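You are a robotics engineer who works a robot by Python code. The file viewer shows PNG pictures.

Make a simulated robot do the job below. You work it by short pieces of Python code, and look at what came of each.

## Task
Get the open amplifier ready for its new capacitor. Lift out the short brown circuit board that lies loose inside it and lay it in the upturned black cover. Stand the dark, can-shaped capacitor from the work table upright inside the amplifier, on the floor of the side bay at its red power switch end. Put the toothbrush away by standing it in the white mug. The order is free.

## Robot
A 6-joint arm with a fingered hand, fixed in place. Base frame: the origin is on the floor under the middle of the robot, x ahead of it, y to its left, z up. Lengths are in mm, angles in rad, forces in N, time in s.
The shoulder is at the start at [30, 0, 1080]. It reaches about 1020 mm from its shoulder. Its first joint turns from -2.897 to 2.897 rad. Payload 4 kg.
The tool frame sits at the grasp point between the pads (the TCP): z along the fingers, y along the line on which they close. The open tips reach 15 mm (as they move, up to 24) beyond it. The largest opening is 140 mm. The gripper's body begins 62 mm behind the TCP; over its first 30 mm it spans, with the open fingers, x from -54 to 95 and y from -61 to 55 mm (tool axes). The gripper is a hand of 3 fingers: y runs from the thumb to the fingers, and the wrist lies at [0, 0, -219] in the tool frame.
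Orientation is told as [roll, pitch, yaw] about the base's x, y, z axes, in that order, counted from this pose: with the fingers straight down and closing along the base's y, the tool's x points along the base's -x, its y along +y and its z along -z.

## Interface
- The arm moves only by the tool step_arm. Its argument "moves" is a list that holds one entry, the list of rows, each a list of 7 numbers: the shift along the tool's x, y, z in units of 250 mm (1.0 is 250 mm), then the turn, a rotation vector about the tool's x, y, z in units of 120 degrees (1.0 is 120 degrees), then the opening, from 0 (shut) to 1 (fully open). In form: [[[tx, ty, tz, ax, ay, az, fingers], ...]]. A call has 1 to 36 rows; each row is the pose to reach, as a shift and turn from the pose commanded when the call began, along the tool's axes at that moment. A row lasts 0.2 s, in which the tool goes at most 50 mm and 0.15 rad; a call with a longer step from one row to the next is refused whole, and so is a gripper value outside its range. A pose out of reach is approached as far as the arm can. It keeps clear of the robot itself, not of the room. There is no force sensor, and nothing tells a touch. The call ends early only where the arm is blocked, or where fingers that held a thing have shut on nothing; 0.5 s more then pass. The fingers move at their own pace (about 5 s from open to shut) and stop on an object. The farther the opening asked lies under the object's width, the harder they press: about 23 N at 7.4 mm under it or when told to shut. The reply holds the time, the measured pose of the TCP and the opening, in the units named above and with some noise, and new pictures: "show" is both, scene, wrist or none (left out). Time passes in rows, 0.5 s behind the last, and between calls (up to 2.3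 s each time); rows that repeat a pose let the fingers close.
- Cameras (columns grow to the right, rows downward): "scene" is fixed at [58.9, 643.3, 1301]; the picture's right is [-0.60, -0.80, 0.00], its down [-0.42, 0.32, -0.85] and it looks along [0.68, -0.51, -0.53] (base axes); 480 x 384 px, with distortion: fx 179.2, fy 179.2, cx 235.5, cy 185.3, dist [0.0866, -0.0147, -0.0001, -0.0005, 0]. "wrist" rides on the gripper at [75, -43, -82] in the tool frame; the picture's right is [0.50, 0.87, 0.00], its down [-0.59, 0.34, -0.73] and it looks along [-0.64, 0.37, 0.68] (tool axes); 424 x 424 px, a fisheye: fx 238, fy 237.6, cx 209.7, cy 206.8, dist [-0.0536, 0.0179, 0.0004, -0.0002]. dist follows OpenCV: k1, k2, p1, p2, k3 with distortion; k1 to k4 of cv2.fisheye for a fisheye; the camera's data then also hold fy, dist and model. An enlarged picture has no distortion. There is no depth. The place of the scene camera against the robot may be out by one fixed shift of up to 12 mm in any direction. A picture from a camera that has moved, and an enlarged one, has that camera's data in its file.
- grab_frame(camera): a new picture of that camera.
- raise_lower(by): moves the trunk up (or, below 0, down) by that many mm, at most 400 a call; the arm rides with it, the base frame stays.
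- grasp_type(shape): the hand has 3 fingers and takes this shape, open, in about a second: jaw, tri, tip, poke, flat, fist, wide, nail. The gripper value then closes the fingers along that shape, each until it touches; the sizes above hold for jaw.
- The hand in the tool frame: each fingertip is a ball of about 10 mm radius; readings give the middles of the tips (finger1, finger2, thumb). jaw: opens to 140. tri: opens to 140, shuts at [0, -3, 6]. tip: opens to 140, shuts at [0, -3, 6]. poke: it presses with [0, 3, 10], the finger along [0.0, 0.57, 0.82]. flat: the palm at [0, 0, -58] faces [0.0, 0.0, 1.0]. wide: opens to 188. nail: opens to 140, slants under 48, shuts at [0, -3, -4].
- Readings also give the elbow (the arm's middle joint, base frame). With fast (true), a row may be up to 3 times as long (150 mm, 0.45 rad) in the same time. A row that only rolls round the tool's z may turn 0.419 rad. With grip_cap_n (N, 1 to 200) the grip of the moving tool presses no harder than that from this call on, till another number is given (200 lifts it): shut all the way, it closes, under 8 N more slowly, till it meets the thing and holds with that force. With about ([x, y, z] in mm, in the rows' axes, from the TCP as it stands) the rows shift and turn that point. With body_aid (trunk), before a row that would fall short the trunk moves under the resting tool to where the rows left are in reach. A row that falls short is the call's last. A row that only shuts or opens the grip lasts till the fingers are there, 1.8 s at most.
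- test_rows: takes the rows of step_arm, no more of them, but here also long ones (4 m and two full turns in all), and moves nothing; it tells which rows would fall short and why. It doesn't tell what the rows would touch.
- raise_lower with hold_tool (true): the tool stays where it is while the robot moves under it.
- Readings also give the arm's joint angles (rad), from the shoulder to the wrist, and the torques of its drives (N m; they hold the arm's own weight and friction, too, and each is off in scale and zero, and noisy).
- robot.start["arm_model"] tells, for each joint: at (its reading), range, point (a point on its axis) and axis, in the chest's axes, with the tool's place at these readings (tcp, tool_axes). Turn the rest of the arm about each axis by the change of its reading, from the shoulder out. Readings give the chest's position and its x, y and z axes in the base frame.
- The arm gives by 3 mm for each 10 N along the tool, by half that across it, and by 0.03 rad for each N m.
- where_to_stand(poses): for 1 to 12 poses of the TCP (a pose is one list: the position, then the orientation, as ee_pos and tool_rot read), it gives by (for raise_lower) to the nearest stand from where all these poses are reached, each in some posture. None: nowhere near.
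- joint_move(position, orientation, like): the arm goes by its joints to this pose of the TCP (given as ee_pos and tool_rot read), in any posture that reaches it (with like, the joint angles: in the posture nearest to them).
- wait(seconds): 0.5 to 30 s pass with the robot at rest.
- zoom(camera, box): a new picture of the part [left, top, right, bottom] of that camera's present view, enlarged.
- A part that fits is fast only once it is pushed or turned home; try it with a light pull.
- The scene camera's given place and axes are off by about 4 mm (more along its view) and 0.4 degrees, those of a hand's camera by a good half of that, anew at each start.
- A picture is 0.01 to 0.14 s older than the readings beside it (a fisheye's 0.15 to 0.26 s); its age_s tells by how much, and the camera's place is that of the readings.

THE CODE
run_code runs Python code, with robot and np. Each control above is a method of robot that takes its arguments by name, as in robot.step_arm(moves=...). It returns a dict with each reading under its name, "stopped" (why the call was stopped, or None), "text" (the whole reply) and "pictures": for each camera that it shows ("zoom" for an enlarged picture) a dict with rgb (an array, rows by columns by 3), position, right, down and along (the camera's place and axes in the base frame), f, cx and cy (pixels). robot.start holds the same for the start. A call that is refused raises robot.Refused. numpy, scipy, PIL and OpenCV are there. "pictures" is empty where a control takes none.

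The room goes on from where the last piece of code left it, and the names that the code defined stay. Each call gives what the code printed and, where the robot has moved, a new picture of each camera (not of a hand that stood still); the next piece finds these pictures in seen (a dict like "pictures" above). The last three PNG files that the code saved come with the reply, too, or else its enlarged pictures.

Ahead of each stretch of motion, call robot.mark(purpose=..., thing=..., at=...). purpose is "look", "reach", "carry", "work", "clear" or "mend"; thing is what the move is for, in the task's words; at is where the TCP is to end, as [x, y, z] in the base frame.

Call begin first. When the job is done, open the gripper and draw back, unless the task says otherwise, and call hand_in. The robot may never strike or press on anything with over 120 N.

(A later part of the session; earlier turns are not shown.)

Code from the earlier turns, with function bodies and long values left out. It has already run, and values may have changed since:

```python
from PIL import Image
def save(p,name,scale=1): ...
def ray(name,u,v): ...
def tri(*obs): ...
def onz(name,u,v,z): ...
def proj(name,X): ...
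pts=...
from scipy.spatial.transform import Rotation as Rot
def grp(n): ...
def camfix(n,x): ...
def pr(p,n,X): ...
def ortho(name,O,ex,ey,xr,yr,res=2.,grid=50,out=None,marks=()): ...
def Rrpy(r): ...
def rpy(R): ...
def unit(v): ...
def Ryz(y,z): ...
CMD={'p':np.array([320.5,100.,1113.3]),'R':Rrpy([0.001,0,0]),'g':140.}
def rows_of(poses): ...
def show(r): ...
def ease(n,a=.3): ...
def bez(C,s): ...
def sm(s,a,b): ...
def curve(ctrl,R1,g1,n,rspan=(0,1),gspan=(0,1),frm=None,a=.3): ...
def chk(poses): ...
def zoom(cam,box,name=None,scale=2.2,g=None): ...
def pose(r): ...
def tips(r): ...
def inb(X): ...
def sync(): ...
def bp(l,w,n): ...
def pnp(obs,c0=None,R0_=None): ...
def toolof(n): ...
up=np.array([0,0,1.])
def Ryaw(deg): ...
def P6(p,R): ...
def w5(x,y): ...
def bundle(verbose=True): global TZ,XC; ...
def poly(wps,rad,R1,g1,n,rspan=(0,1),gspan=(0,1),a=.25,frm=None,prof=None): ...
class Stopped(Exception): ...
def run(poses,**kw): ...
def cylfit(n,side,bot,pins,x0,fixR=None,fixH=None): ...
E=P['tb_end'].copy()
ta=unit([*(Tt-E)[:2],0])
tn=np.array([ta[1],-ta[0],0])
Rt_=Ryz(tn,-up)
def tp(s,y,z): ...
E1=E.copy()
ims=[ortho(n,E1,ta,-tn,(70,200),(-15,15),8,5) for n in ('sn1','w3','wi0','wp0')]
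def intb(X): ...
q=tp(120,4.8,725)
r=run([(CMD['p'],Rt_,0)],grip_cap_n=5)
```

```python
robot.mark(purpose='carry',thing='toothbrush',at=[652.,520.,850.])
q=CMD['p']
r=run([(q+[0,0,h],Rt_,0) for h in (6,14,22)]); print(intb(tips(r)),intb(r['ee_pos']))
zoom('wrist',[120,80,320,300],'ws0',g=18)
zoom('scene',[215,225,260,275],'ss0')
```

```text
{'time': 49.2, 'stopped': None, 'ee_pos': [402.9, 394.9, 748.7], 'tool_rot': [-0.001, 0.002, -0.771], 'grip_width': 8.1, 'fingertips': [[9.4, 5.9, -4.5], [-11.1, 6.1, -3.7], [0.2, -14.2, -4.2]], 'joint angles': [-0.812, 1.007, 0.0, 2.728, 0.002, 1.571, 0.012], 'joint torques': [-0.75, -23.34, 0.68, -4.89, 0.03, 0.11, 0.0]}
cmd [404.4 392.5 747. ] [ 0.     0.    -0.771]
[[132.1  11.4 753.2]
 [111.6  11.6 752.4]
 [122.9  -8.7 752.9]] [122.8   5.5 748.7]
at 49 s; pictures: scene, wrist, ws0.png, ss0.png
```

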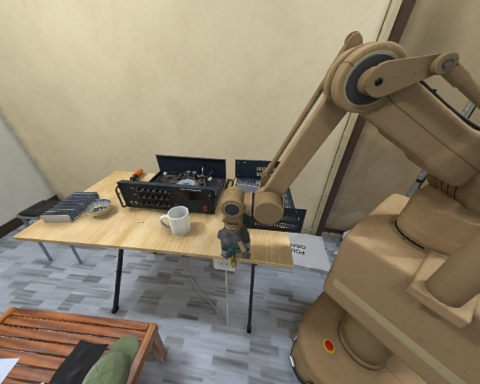

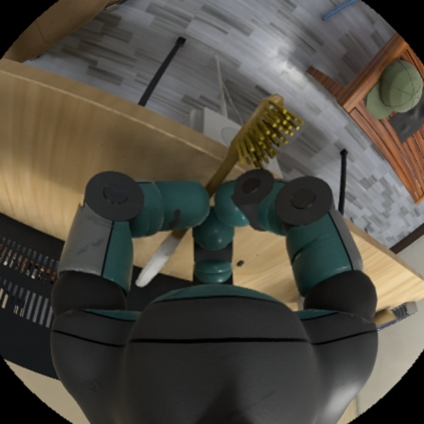

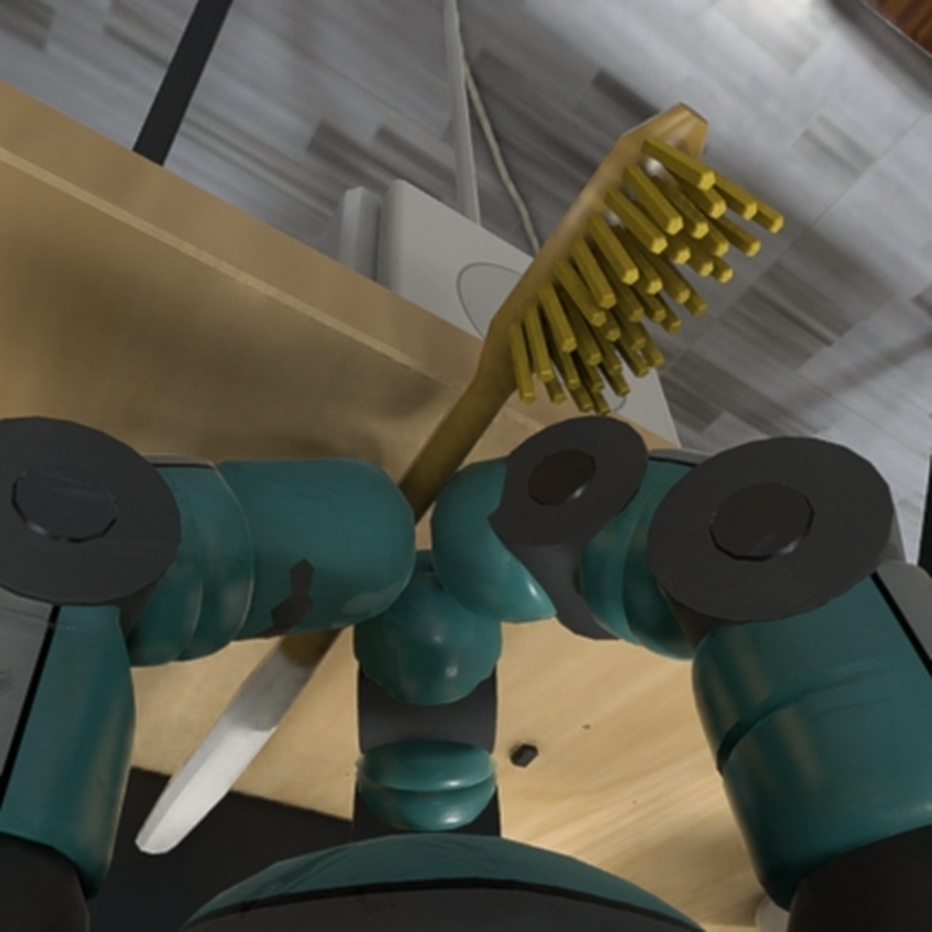

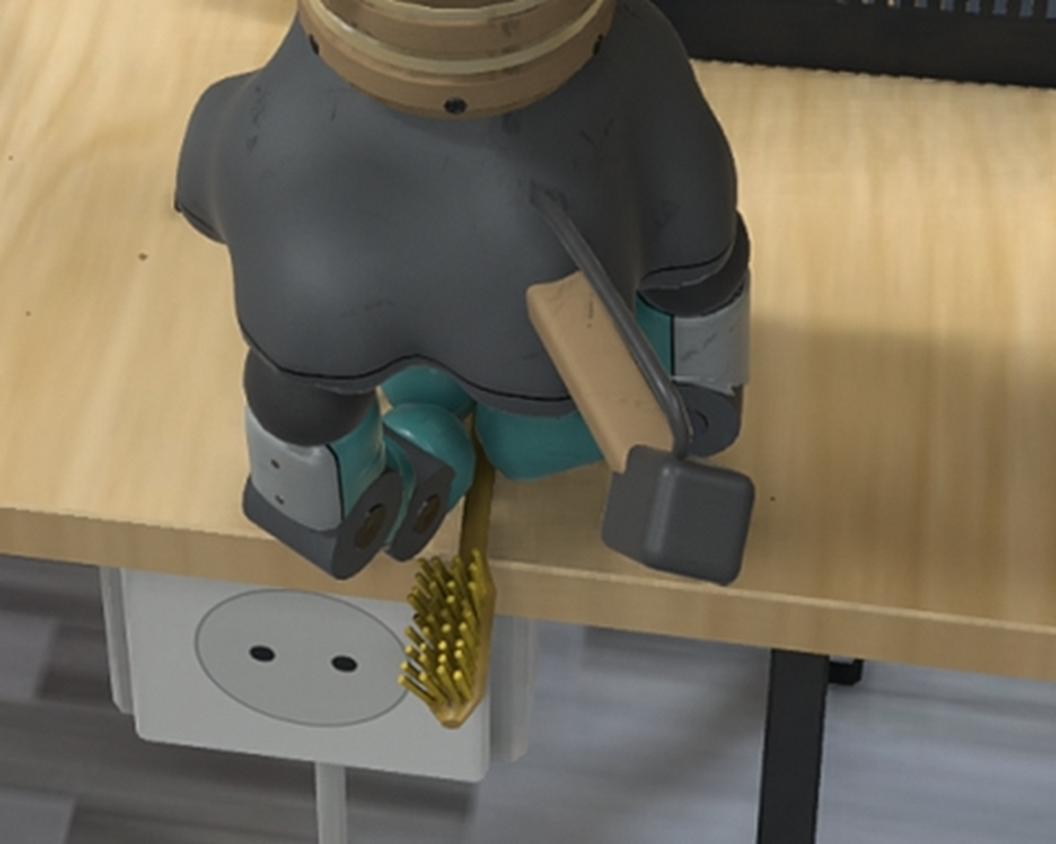

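```python
pt,Rt=toolof('ws0')
def intool(n,u,v,ax,val):
    pt,Rt=toolof(n); o,d=ray(n,u,v); o=Rt.T@(o-pt); d=Rt.T@d; ax=np.array(ax,float)
    return (o+d*(val-o@ax)/(d@ax)).round(1)
print('end before',intool('wq0',66,930,[1,0,0],-121),'end now',intool('ws0',150,848,[1,0,0],-121))
print('tip before',intool('wq0',718,78,[1,0,0],63.5),'tip now',intool('ws0',683,102,[1,0,0],63.5))
X,e=tri(('ws0',683,102),('ss0',452,727)); print('tip',Rt.T@(X-pt),e)
f1=np.array([.866,.5,0]); s1=np.array([.5,-.866,0])
for nm,(u,v),hw_ in (('dist',(562,477),10),('mid',(762,520),12)):
    X=intool('ws0',u,v,s1,hw_); print(nm,X@f1,X[2])
print(intool('ws0',65,505,[1,0,0],12),intool('ws0',180,510,[1,0,0],12))
mug=np.array([640.5,494.5,0]); rim=np.array([mug+[38*np.cos(a),38*np.sin(a),813] for a in np.linspace(0,2*np.pi,90)])
def handpts(dr=0):
    S=[]
    for az in (30,150,270):
        e=np.array([np.cos(np.radians(az)),np.sin(np.radians(az)),0])
        for rr,z,rad in ((13+dr,-4,12),(24+dr,-5,14.5),(35+dr,-12,13),(46+dr,-20,17.5),(42+dr/2,-38,15),(38,-55,14),(42,-76,20)):
            S.append([*(e*rr+[0,0,z]),rad])
    S.append([0,0,-100,48]); S.append([85,-49,-92,25]); return np.array(S)
e_in=np.array([-121,-5,1.])
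def mugpose(psi,th,phi,u0,ze):
    h=np.array([np.cos(np.radians(psi)),np.sin(np.radians(psi)),0]); t=np.radians(th)
    x=h*np.sin(t)+up*np.cos(t); z=h*np.cos(t)-up*np.sin(t); R=np.array([x,np.cross(z,x),z]).T@Rot.from_rotvec([np.radians(phi),0,0]).as_matrix()
    return mug+u0*h+[0,0,ze]-R@e_in,R
def clear(p,R,dr=0):
    S=handpts(dr); X=p+S[:,:3]@R.T
    return (np.linalg.norm(X[:,None]-rim[None],axis=2).min(1)-S[:,3]-2).min().round(1)
for th,u0 in((22,-6),(26,-13),(30,-20)):
  for ze in (733,738,745):
    print(th,ze,[(phi,clear(*mugpose(60,th,phi,u0,ze)),clear(*mugpose(60,th,phi,u0,ze),6)) for phi in (-60,-45,-30,-15,0,15,30)])
```

```text
end before [-121.    -5.3    0.5] end now [-121.    -4.6   -0.7]
tip before [63.5 -6.9  3.1] tip now [63.5 -8.8  4.9]
tip [63.52653742 -8.66792782  6.34638948] [0.5, 0.5]
dist 24.352600000000002 -6.4
mid 43.6308 -25.0
[ 12.  -47.3 -25. ] [ 12.  -37.  -20.4]
22 733 [(-60, np.float64(2.5), np.float64(0.7)), (-45, np.float64(7.2), np.float64(5.2)), (-30, np.float64(4.8), np.float64(0.2)), (-15, np.float64(-2.2), np.float64(-6.2)), (0, np.float64(-9.4), np.float64(-12.4)), (15, np.float64(-16.2), np.float64(-14.4)), (30, np.float64(-15.5), np.float64(-12.7))]
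22 738 [(-60, np.float64(6.4), np.float64(4.5)), (-45, np.float64(10.9), np.float64(6.6)), (-30, np.float64(6.8), np.float64(1.6)), (-15, np.float64(-0.0), np.float64(-5.0)), (0, np.float64(-6.9), np.float64(-11.9)), (15, np.float64(-13.4), np.float64(-18.5)), (30, np.float64(-16.5), np.float64(-13.7))]
22 745 [(-60, np.float64(12.4), np.float64(10.4)), (-45, np.float64(15.7), np.float64(9.8)), (-30, np.float64(10.7), np.float64(5.1)), (-15, np.float64(4.5), np.float64(-0.9)), (0, np.float64(-1.6), np.float64(-7.1)), (15, np.float64(-6.9), np.float64(-12.4)), (30, np.float64(-10.4), np.float64(-13.8))]
26 733 [(-60, np.float64(2.6), np.float64(0.8)), (-45, np.float64(7.6), np.float64(4.3)), (-30, np.float64(4.4), np.float64(-0.4)), (-15, np.float64(-2.5), np.float64(-6.5)), (0, np.float64(-9.5), np.float64(-12.1)), (15, np.float64(-15.5), np.float64(-13.0)), (30, np.float64(-14.0), np.float64(-13.1))]
26 738 [(-60, np.float64(6.5), np.float64(4.6)), (-45, np.float64(11.1), np.float64(5.8)), (-30, np.float64(6.4), np.float64(1.0)), (-15, np.float64(-0.4), np.float64(-5.3)), (0, np.float64(-7.4), np.float64(-12.1)), (15, np.float64(-14.2), np.float64(-17.5)), (30, np.float64(-17.6), np.float64(-13.7))]
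26 745 [(-60, np.float64(12.6), np.float64(10.1)), (-45, np.float64(15.1), np.float64(9.1)), (-30, np.float64(10.3), np.float64(4.6)), (-15, np.float64(4.1), np.float64(-1.3)), (0, np.float64(-2.3), np.float64(-7.7)), (15, np.float64(-8.2), np.float64(-13.6)), (30, np.float64(-12.5), np.float64(-15.8))]
30 733 [(-60, np.float64(2.3), np.float64(0.5)), (-45, np.float64(7.5), np.float64(3.3)), (-30, np.float64(3.8), np.float64(-1.1)), (-15, np.float64(-2.8), np.float64(-6.9)), (0, np.float64(-9.6), np.float64(-11.5)), (15, np.float64(-14.1), np.float64(-11.7)), (30, np.float64(-12.4), np.float64(-15.7))]
30 738 [(-60, np.float64(6.2), np.float64(4.4)), (-45, np.float64(10.6), np.float64(4.7)), (-30, np.float64(5.7), np.float64(0.2)), (-15, np.float64(-1.0), np.float64(-5.9)), (0, np.float64(-8.0), np.float64(-12.3)), (15, np.float64(-14.8), np.float64(-15.7)), (30, np.float64(-16.8), np.float64(-12.8))]
30 745 [(-60, np.float64(12.3), np.float64(9.1)), (-45, np.float64(14.2), np.float64(8.2)), (-30, np.float64(9.5), np.float64(3.8)), (-15, np.float64(3.3), np.float64(-2.1)), (0, np.float64(-3.3), np.float64(-8.6)), (15, np.float64(-9.7), np.float64(-15.0)), (30, np.float64(-15.1), np.float64(-16.8))]
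at 49 s; pictures: none, as the robot has not moved
```

```python
e_in=np.array([-121,-4.6,-0.7])
pf,Rf=mugpose(74,26,-42,-12,736)
pp,_=mugpose(74,26,-42,-8,836)
p0=CMD['p']
ps=curve([p0+[0,10,130],pp+[-70,-35,25],pp],Rf,0,24,rspan=(0.0,1))
print(Rf[:,2],pf,pf-219*Rf[:,2])
for p,R,g in ps: 
    e=p+R@e_in; print(p.round(),e.round(),'wall',round((e[0]-540)*-.71+(e[1]-340)*.7),'mug',round(np.linalg.norm((e-mug)[:2])))
t=chk(ps+[(pf,Rf,0)])
```

```text
[ 0.82731722  0.45762212 -0.32577325] [654.91557386 530.67173488 845.87534506] [473.73310203 430.45249111 917.21968668]
[404. 393. 749.] [487. 304. 749.] wall 12 mug 244
[405. 393. 756.] [486. 303. 755.] wall 13 mug 246
[406. 395. 766.] [483. 302. 763.] wall 13 mug 249
[408. 397. 780.] [481. 301. 773.] wall 14 mug 251
[413. 401. 796.] [480. 301. 784.] wall 15 mug 251
[420. 405. 813.] [481. 302. 796.] wall 15 mug 250
[430. 411. 830.] [484. 305. 807.] wall 16 mug 246
[441. 418. 846.] [488. 310. 817.] wall 16 mug 239
[453. 425. 861.] [493. 317. 825.] wall 17 mug 231
[466. 433. 874.] [499. 325. 832.] wall 18 mug 221
[480. 441. 887.] [507. 334. 838.] wall 19 mug 209
[495. 449. 898.] [515. 344. 842.] wall 20 mug 196
[511. 458. 909.] [524. 355. 846.] wall 22 mug 181
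[527. 467. 918.] [535. 368. 849.] wall 23 mug 165
[543. 475. 927.] [546. 382. 851.] wall 25 mug 147
[560. 484. 934.] [558. 396. 852.] wall 27 mug 129
[577. 494. 941.] [571. 411. 852.] wall 28 mug 108
[595. 503. 945.] [585. 427. 851.] wall 30 mug 87
[611. 512. 949.] [598. 443. 850.] wall 31 mug 66
[626. 519. 950.] [611. 458. 847.] wall 32 mug 47
[639. 526. 949.] [623. 470. 843.] wall 32 mug 30
[648. 531. 948.] [631. 479. 840.] wall 33 mug 18
[654. 534. 947.] [637. 485. 837.] wall 33 mug 10
[656. 535. 946.] [638. 487. 836.] wall 33 mug 8
rows 25 max step 100.1 0.10114579074497267
every row is in reach
fingertips at the last pose, as now bent (base frame): [[656.0, 529.0, 857.0], [654.0, 520.0, 838.0], [643.0, 540.0, 843.0]]
at 49 s; pictures: scene, wrist
```

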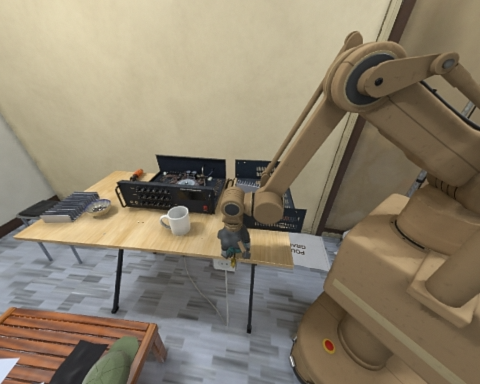

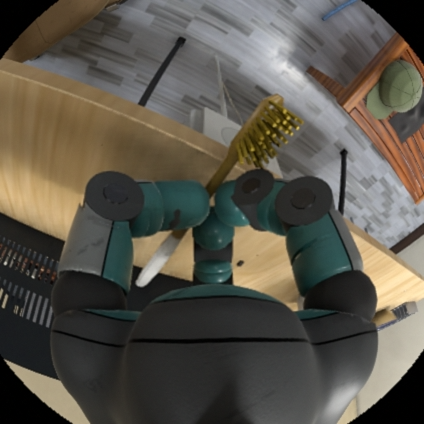

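```python
ps=curve([p0+[-5,45,130],pp+[-75,-25,25],pp],Rf,0,24,rspan=(0.0,1))
print([round(((p+R@e_in)[0]-540)*-.71+((p+R@e_in)[1]-340)*.7) for p,R,g in ps])
robot.mark(purpose='carry',thing='toothbrush',at=[float(x) for x in pf.round(0)])
r=run(ps)
zoom('wrist',[90,80,320,340],'wt0',g=19)
zoom('scene',[140,165,225,245],'st0')
p_,R_=pose(r); print(p_+R_@e_in,proj('st0',p_+R_@e_in),proj('wt0',p_+R_@e_in),proj('wt0',mug+[0,0,814]))
```

```text
[13, 15, 17, 20, 23, 26, 29, 31, 33, 34, 35, 36, 37, 38, 38, 38, 38, 38, 37, 36, 35, 34, 33, 33]
{'time': 54.5, 'stopped': None, 'ee_pos': [656.6, 535.8, 945.9], 'tool_rot': [0.729, 1.122, -1.854], 'grip_width': 8.1, 'fingertips': [[9.4, 5.9, -4.5], [-11.1, 6.1, -3.7], [0.2, -14.2, -4.2]], 'joint angles': [-0.773, 1.007, 0.0, 2.452, -0.658, 0.422, 1.962], 'joint torques': [-1.02, -27.16, 0.67, -8.42, -0.33, -0.77, 0.09]}
cmd [656.  534.5 945.9] [ 0.733  1.117 -1.85 ]
[638.82794375 488.67976774 835.77966705] [477.61153759 453.71405882] [275.58364071 678.43564923] [236.17423164 657.12641218]
at 54 s; pictures: scene, wrist, wt0.png, st0.png
```

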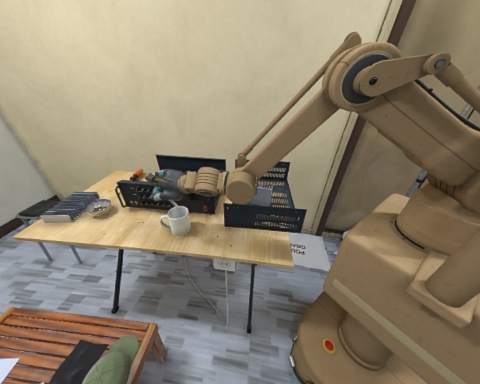

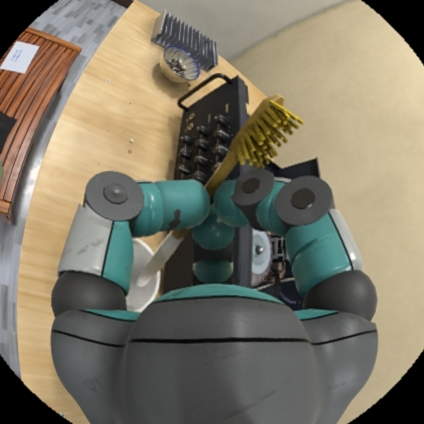

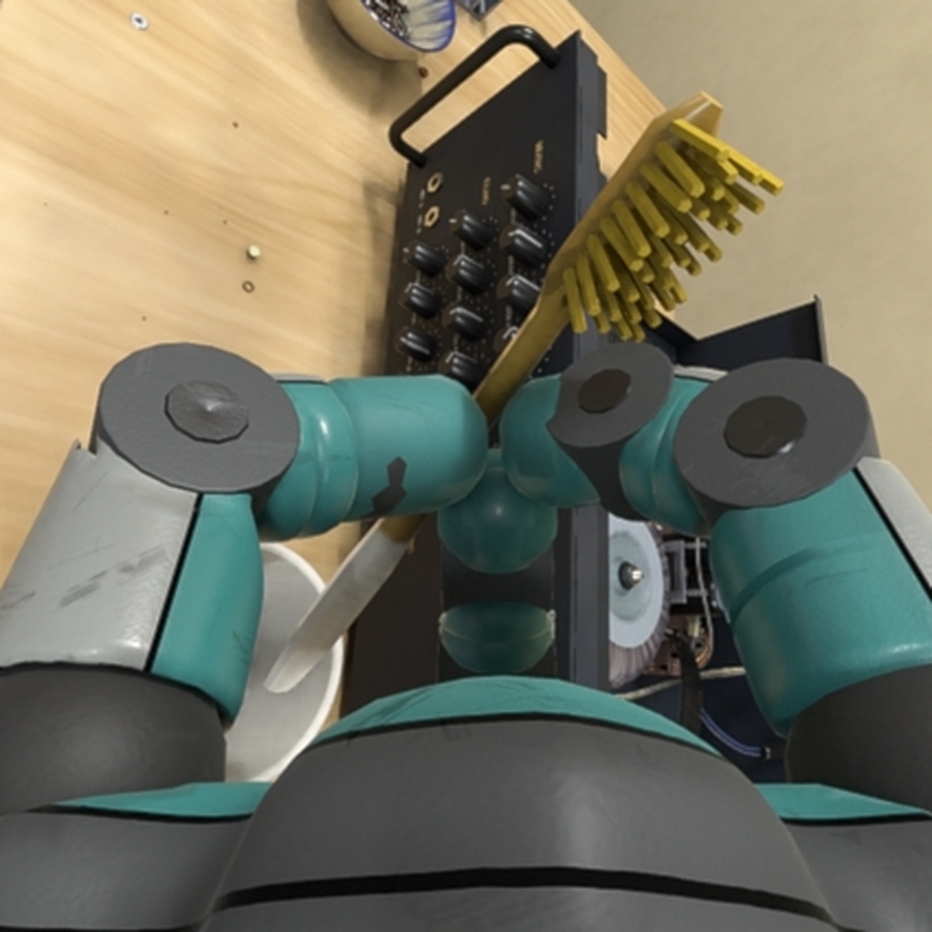

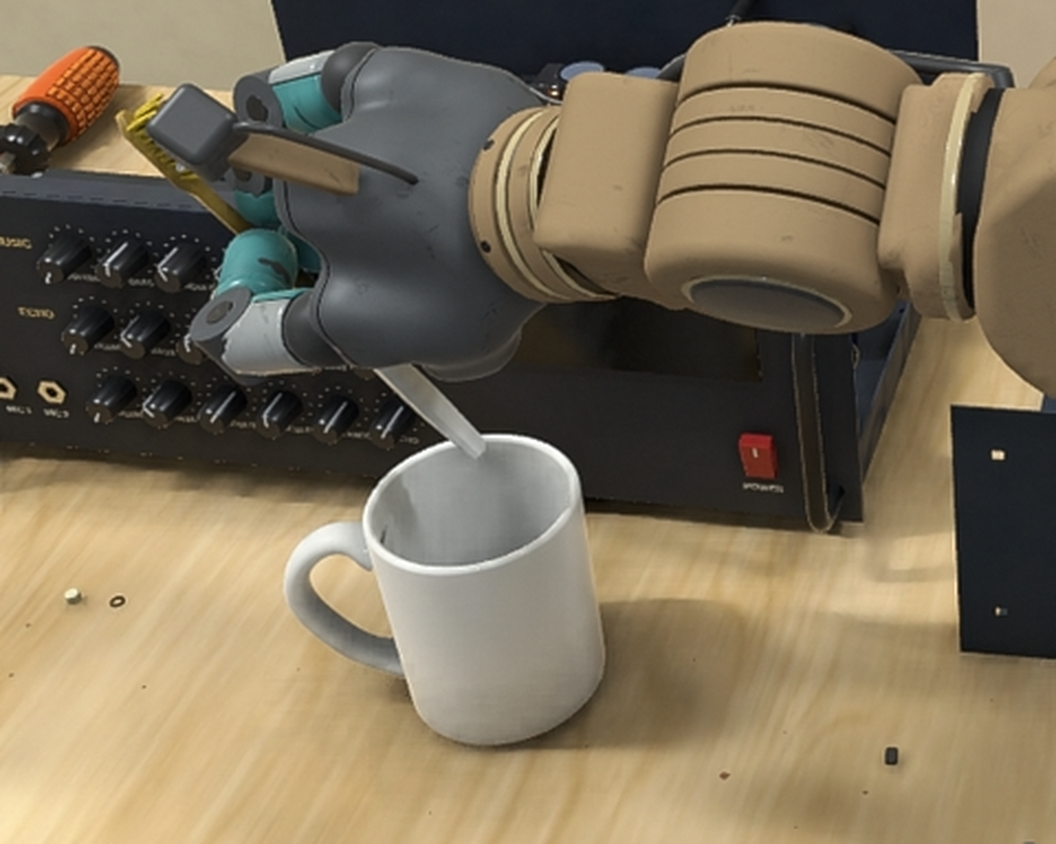

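```python
for u,v in ((338,665),(300,555),(290,765)): print(np.linalg.norm((onz('wt0',u,v,814)-mug)[:2]))
CMD['p']=CMD['p']+[.5,1,0]
pf,_=mugpose(74,26,-42,-13,734)
r=run(curve([pf],Rf,0,9,a=.45))
zoom('wrist',[70,100,300,330],'wu0',g=20)
zoom('scene',[145,185,215,245],'su0')
p_,R_=pose(r); print(p_+R_@e_in,clear(p_,R_),clear(p_,R_,7))
```

```text
37.275863504418005
38.58108344772085
39.85423440489101
{'time': 56.5, 'stopped': None, 'ee_pos': [654.0, 528.0, 844.1], 'tool_rot': [0.728, 1.116, -1.857], 'grip_width': 8.1, 'fingertips': [[9.4, 5.9, -4.5], [-11.1, 6.1, -3.7], [0.2, -14.2, -4.2]], 'joint angles': [-0.768, 1.223, 0.0, 2.599, -0.642, 0.422, 1.943], 'joint torques': [-1.28, -27.36, 0.73, -7.22, -0.32, -0.76, 0.08]}
cmd [654.6 529.7 843.9] [ 0.733  1.117 -1.85 ]
[635.89696401 480.29767859 734.28461574] 8.5 2.2
at 57 s; pictures: scene, wrist, wu0.png, su0.png
```

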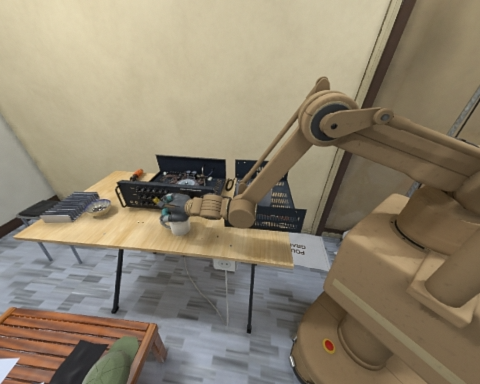

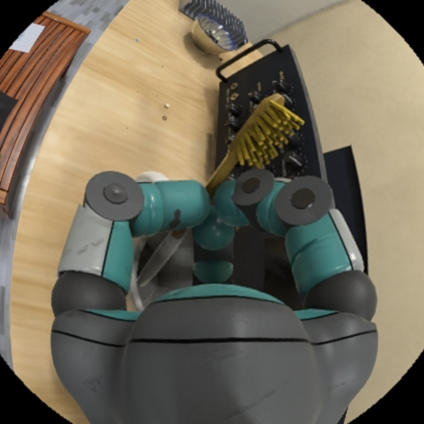

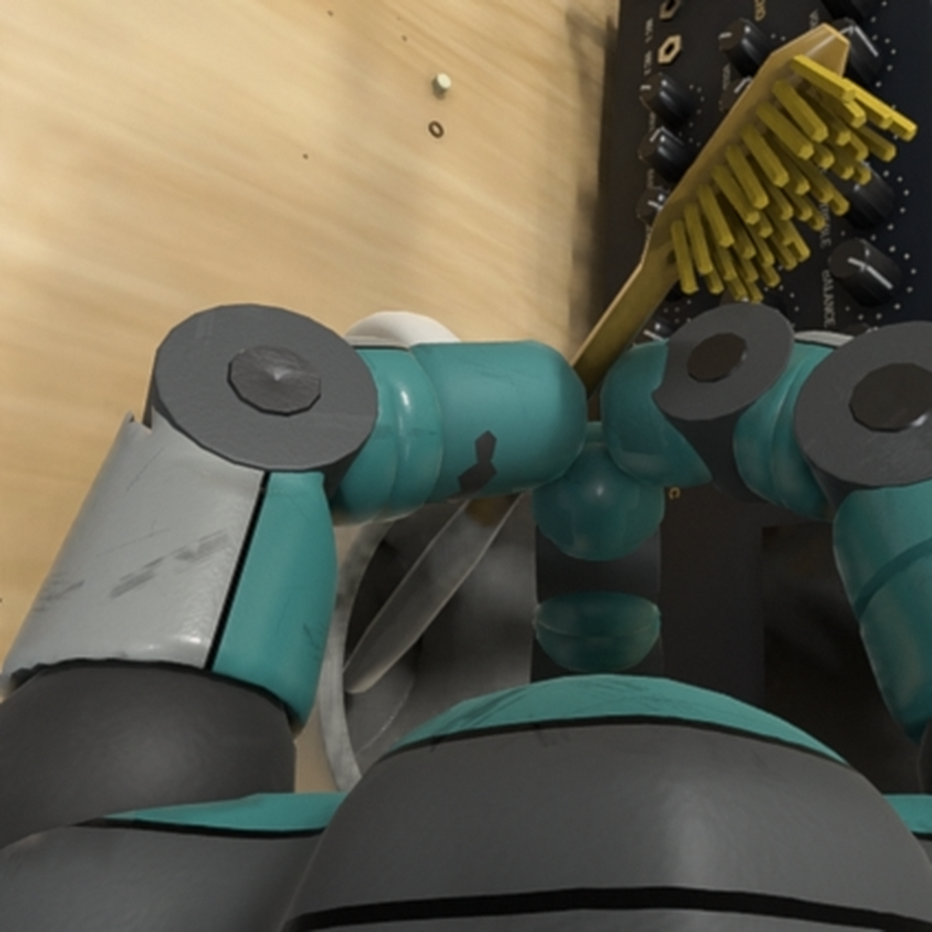

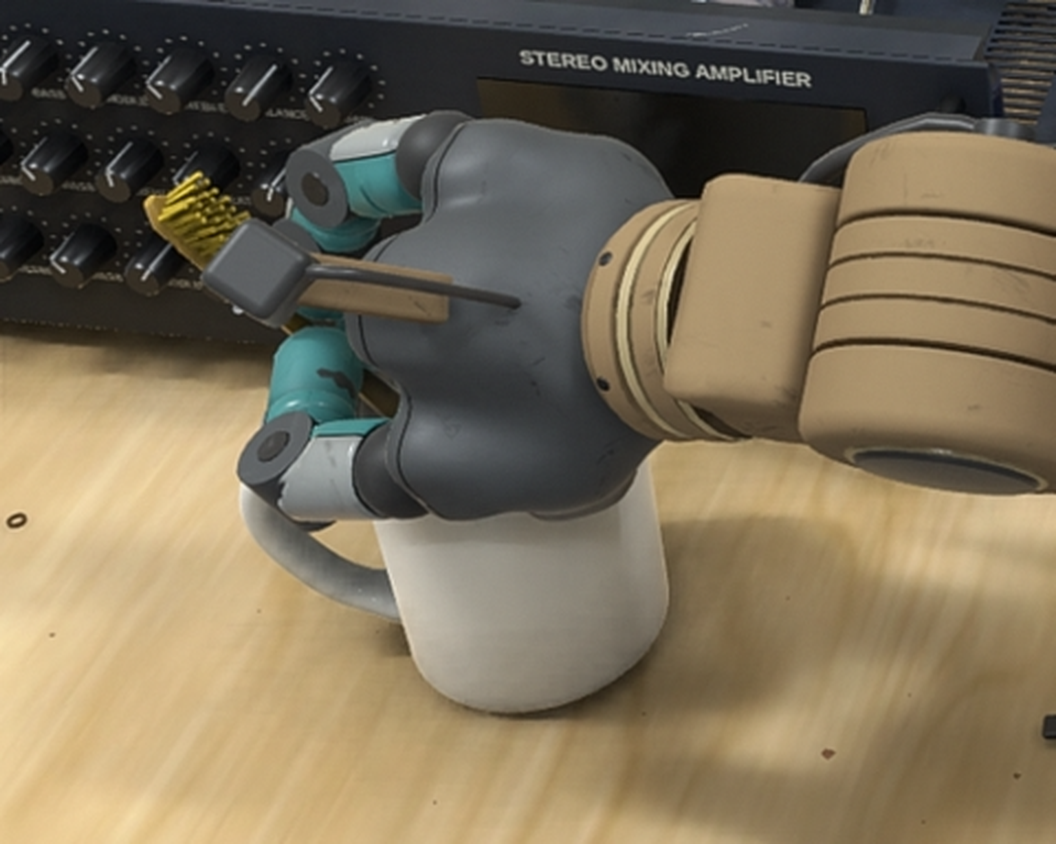

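```python
q=CMD['p']; zt=Rf[:,2]
pe=q-zt*110+[0,0,75]
robot.mark(purpose='clear',thing='toothbrush',at=[float(x) for x in pe.round(0)])
r=run([(q,Rf,16),(q+[0,0,3],Rf,22),(q+[0,0,6]-zt*3,Rf,27)])
zoom('wrist',[70,80,320,330],'wv0',g=21)
zoom('scene',[145,185,215,245],'sv0')
```

```text
{'time': 58.2, 'stopped': None, 'ee_pos': [652.5, 527.0, 851.1], 'tool_rot': [0.727, 1.113, -1.858], 'grip_width': 26.6, 'fingertips': [[19.8, 11.1, -5.2], [-20.6, 12.8, -5.3], [-0.7, -24.3, -4.8]], 'joint angles': [-0.77, 1.203, 0.0, 2.597, -0.646, 0.426, 1.946], 'joint torques': [-1.01, -27.89, 0.6, -7.25, -0.31, -0.72, 0.07]}
cmd [652.2 528.3 850.9] [ 0.733  1.117 -1.85 ]
at 58 s; pictures: scene, wrist, wv0.png, sv0.png
```

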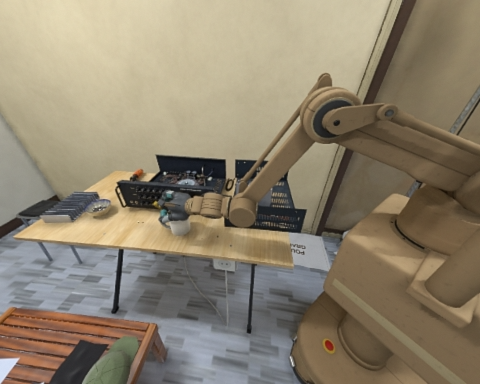

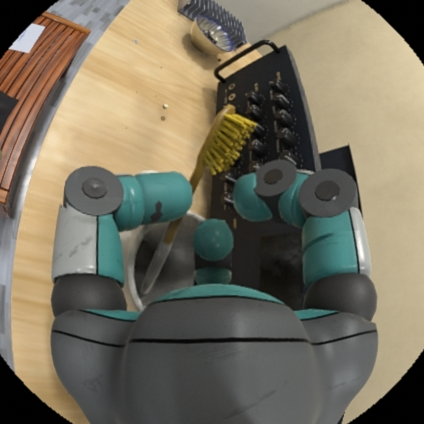

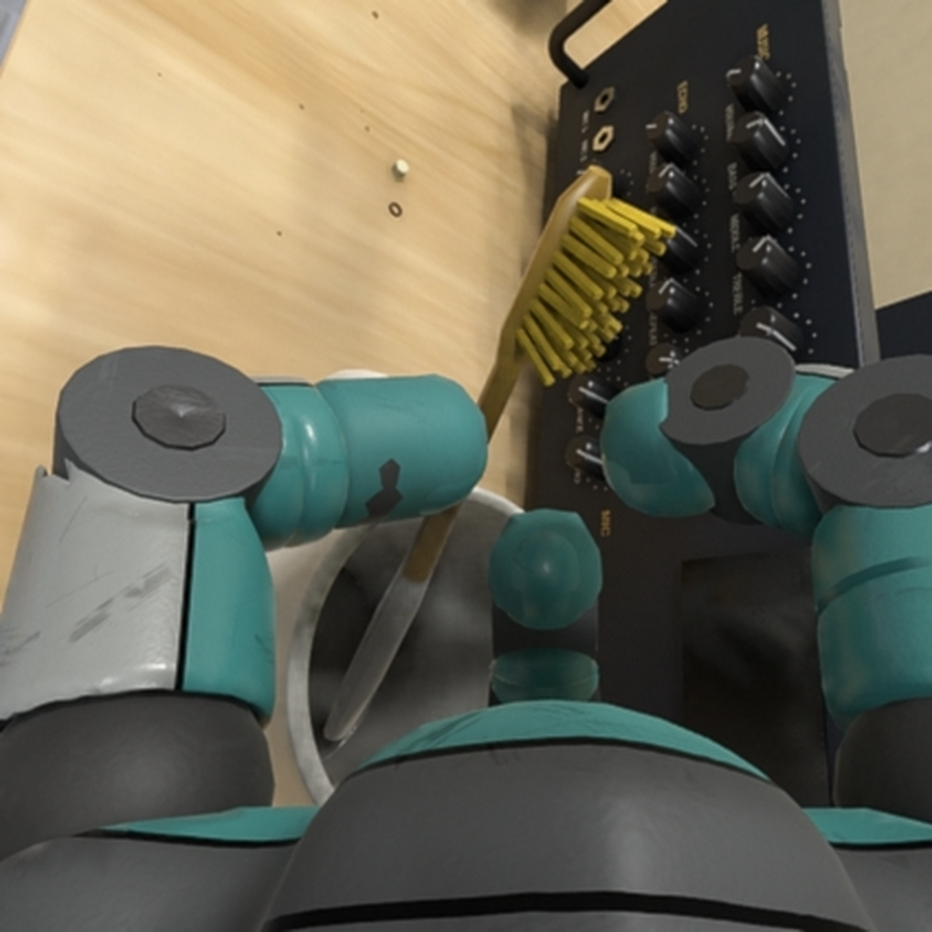

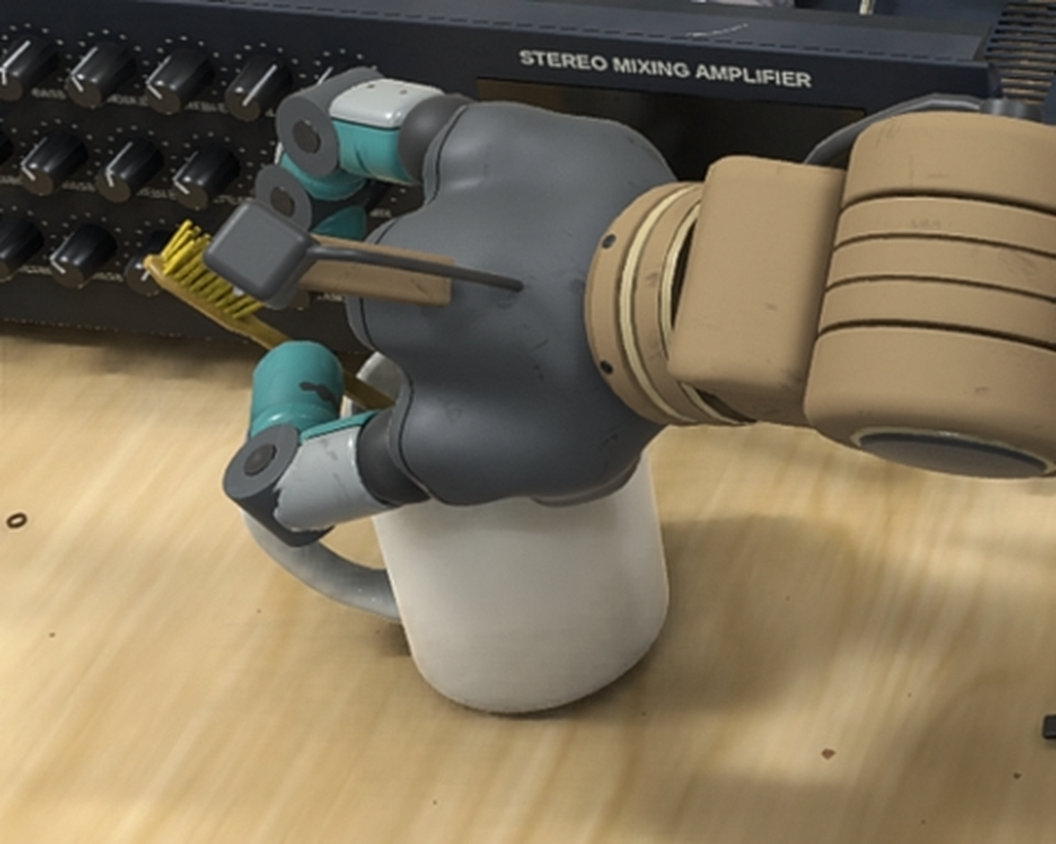

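```python
q=CMD['p']; pe=q-zt*110+[0,0,110]
ps=curve([q-zt*25+[0,0,55],pe],Rf,70,11,gspan=(.15,1))
print([clear(p,R,(g-8)/2) for p,R,g in ps]); t=chk(ps); assert 'every row' in t['text']
robot.mark(purpose='clear',thing='toothbrush',at=[float(x) for x in pe.round(0)])
r=run(ps)
zoom('wrist',[70,60,340,330],'wx0',g=22)
zoom('scene',[140,175,220,245],'sx0')
zoom('scene',[100,130,320,300],'sx1',2)
```

```text
[np.float64(4.5), np.float64(12.0), np.float64(24.8), np.float64(39.8), np.float64(55.9), np.float64(72.9), np.float64(90.5), np.float64(108.7), np.float64(126.0), np.float64(138.5), np.float64(143.1)]
rows 11 max step 20.9 2.9149326045488e-16
every row is in reach
fingertips at the last pose, as now bent (base frame): [[566.0, 474.0, 1019.0], [561.0, 457.0, 983.0], [544.0, 494.0, 991.0]]
{'time': 60.8, 'stopped': None, 'ee_pos': [561.4, 476.8, 997.6], 'tool_rot': [0.727, 1.113, -1.858], 'grip_width': 68.1, 'fingertips': [[40.2, 21.8, 3.7], [-38.1, 21.5, 4.2], [0.1, -45.4, 4.2]], 'joint angles': [-0.822, 0.712, 0.0, 2.587, -0.728, 0.457, 2.039], 'joint torques': [-1.06, -22.16, 0.69, -7.15, -0.35, -0.74, 0.08]}
cmd [561.2 478.  996.7] [ 0.733  1.117 -1.85 ]
at 61 s; pictures: scene, wrist, wx0.png, sx0.png, sx1.png
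```

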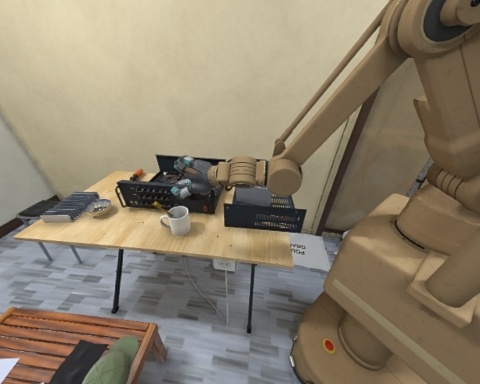

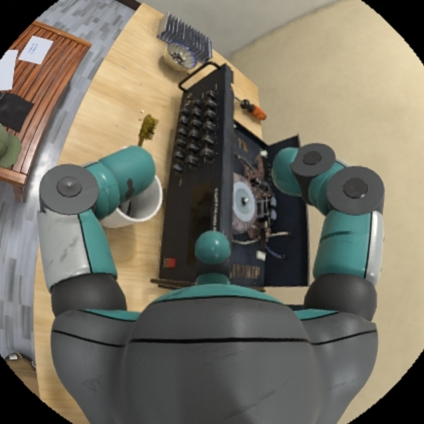

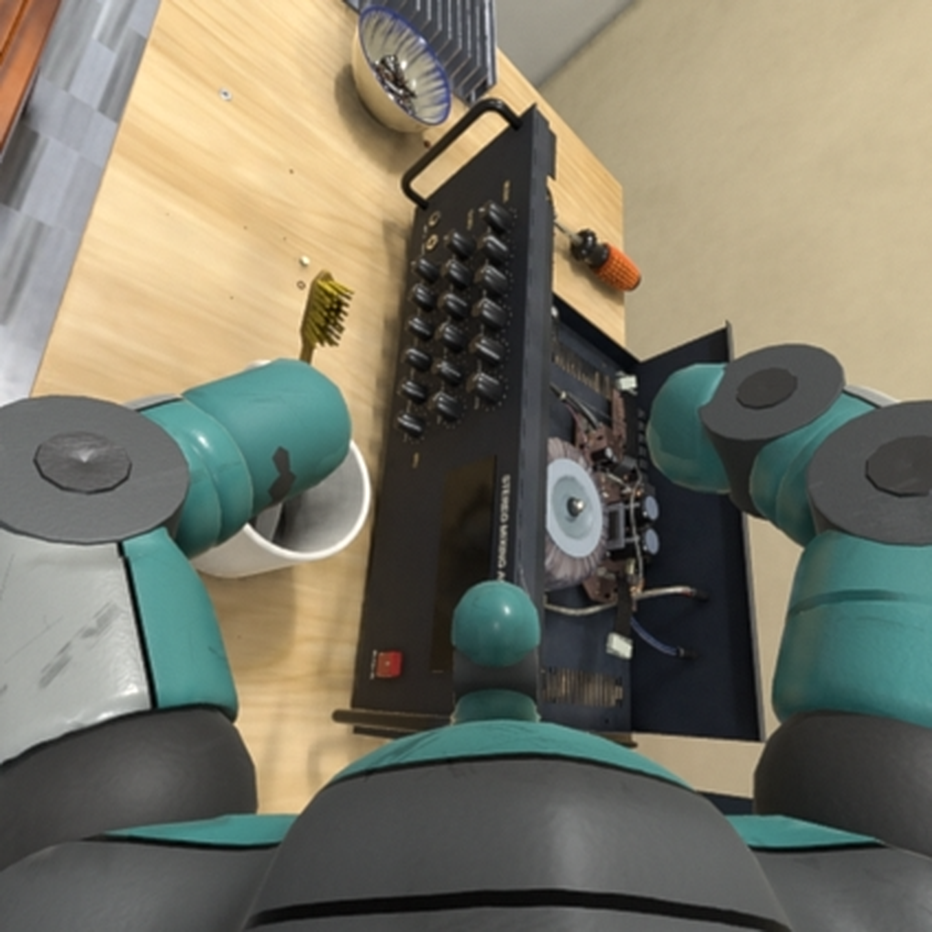

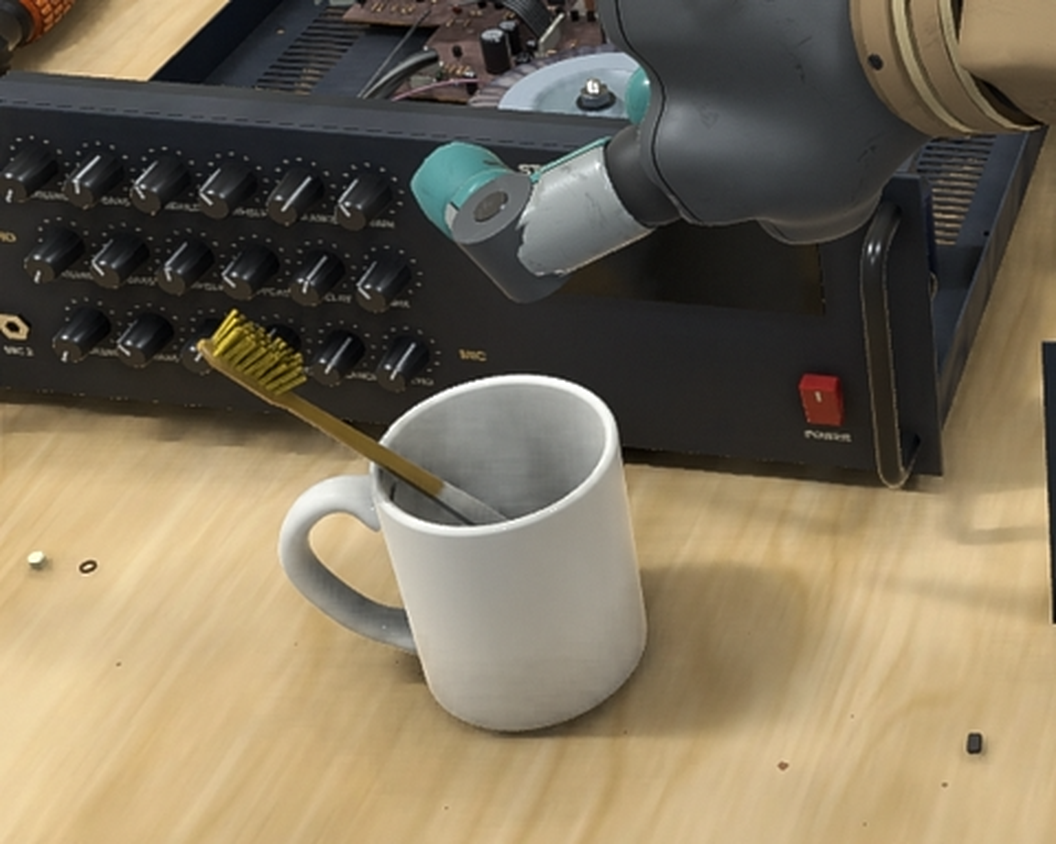

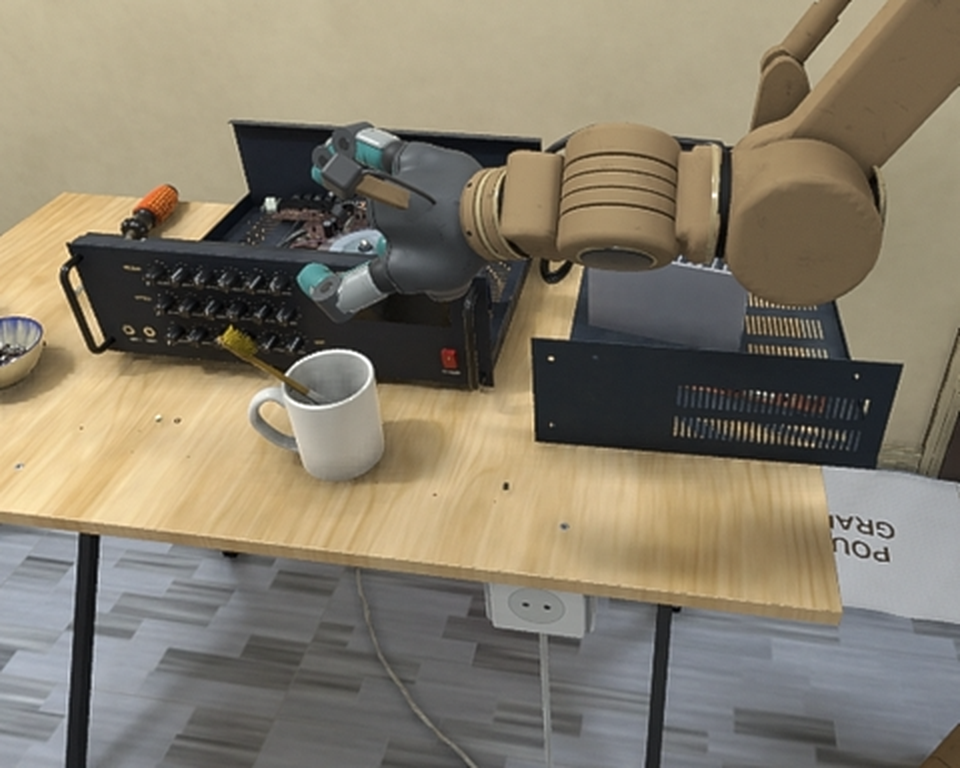

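```python
t1=tri(('sx0',199,345),('wx0',326,271)); t2=tri(('sv0',146,262),('wv0',598,167)); j=tri(('sx0',441,491),('wv0',416,572))
print(t1,t2,j)
d=unit(t1[0]-j[0]); print('lean',np.degrees(np.arccos(d[2])),'end',t1[0]-185*d)
o,dd=ray('wv0',335,738); 
for z in (724,728,732): X=onz('wv0',335,738,z); print(X,np.linalg.norm(X-t1[0]),np.degrees(np.arccos(unit(t1[0]-X)[2])),np.linalg.norm((X-mug)[:2]))
```

```text
(array([662.5, 567.3, 879.5]), [0.5, 0.5]) (array([664.6, 567.5, 878.3]), [0.1, 0.1]) (array([649.1, 511.8, 799.8]), [0.2, 0.2])
lean 35.61670277651452 end [637.2144791  462.57265597 729.10776002]
[637.3 462.4 724. ] 189.25987424702575 34.752547244146285 32.25910724121177
[636.  464.2 728. ] 185.15968783728275 35.09372804854869 30.632335856085163
[634.7 466.  732. ] 181.08224650693944 35.45740547803154 29.084188144075803
at 61 s; pictures: none, as the robot has not moved
```

Request:
hand_in()

```text
Handed in.
```

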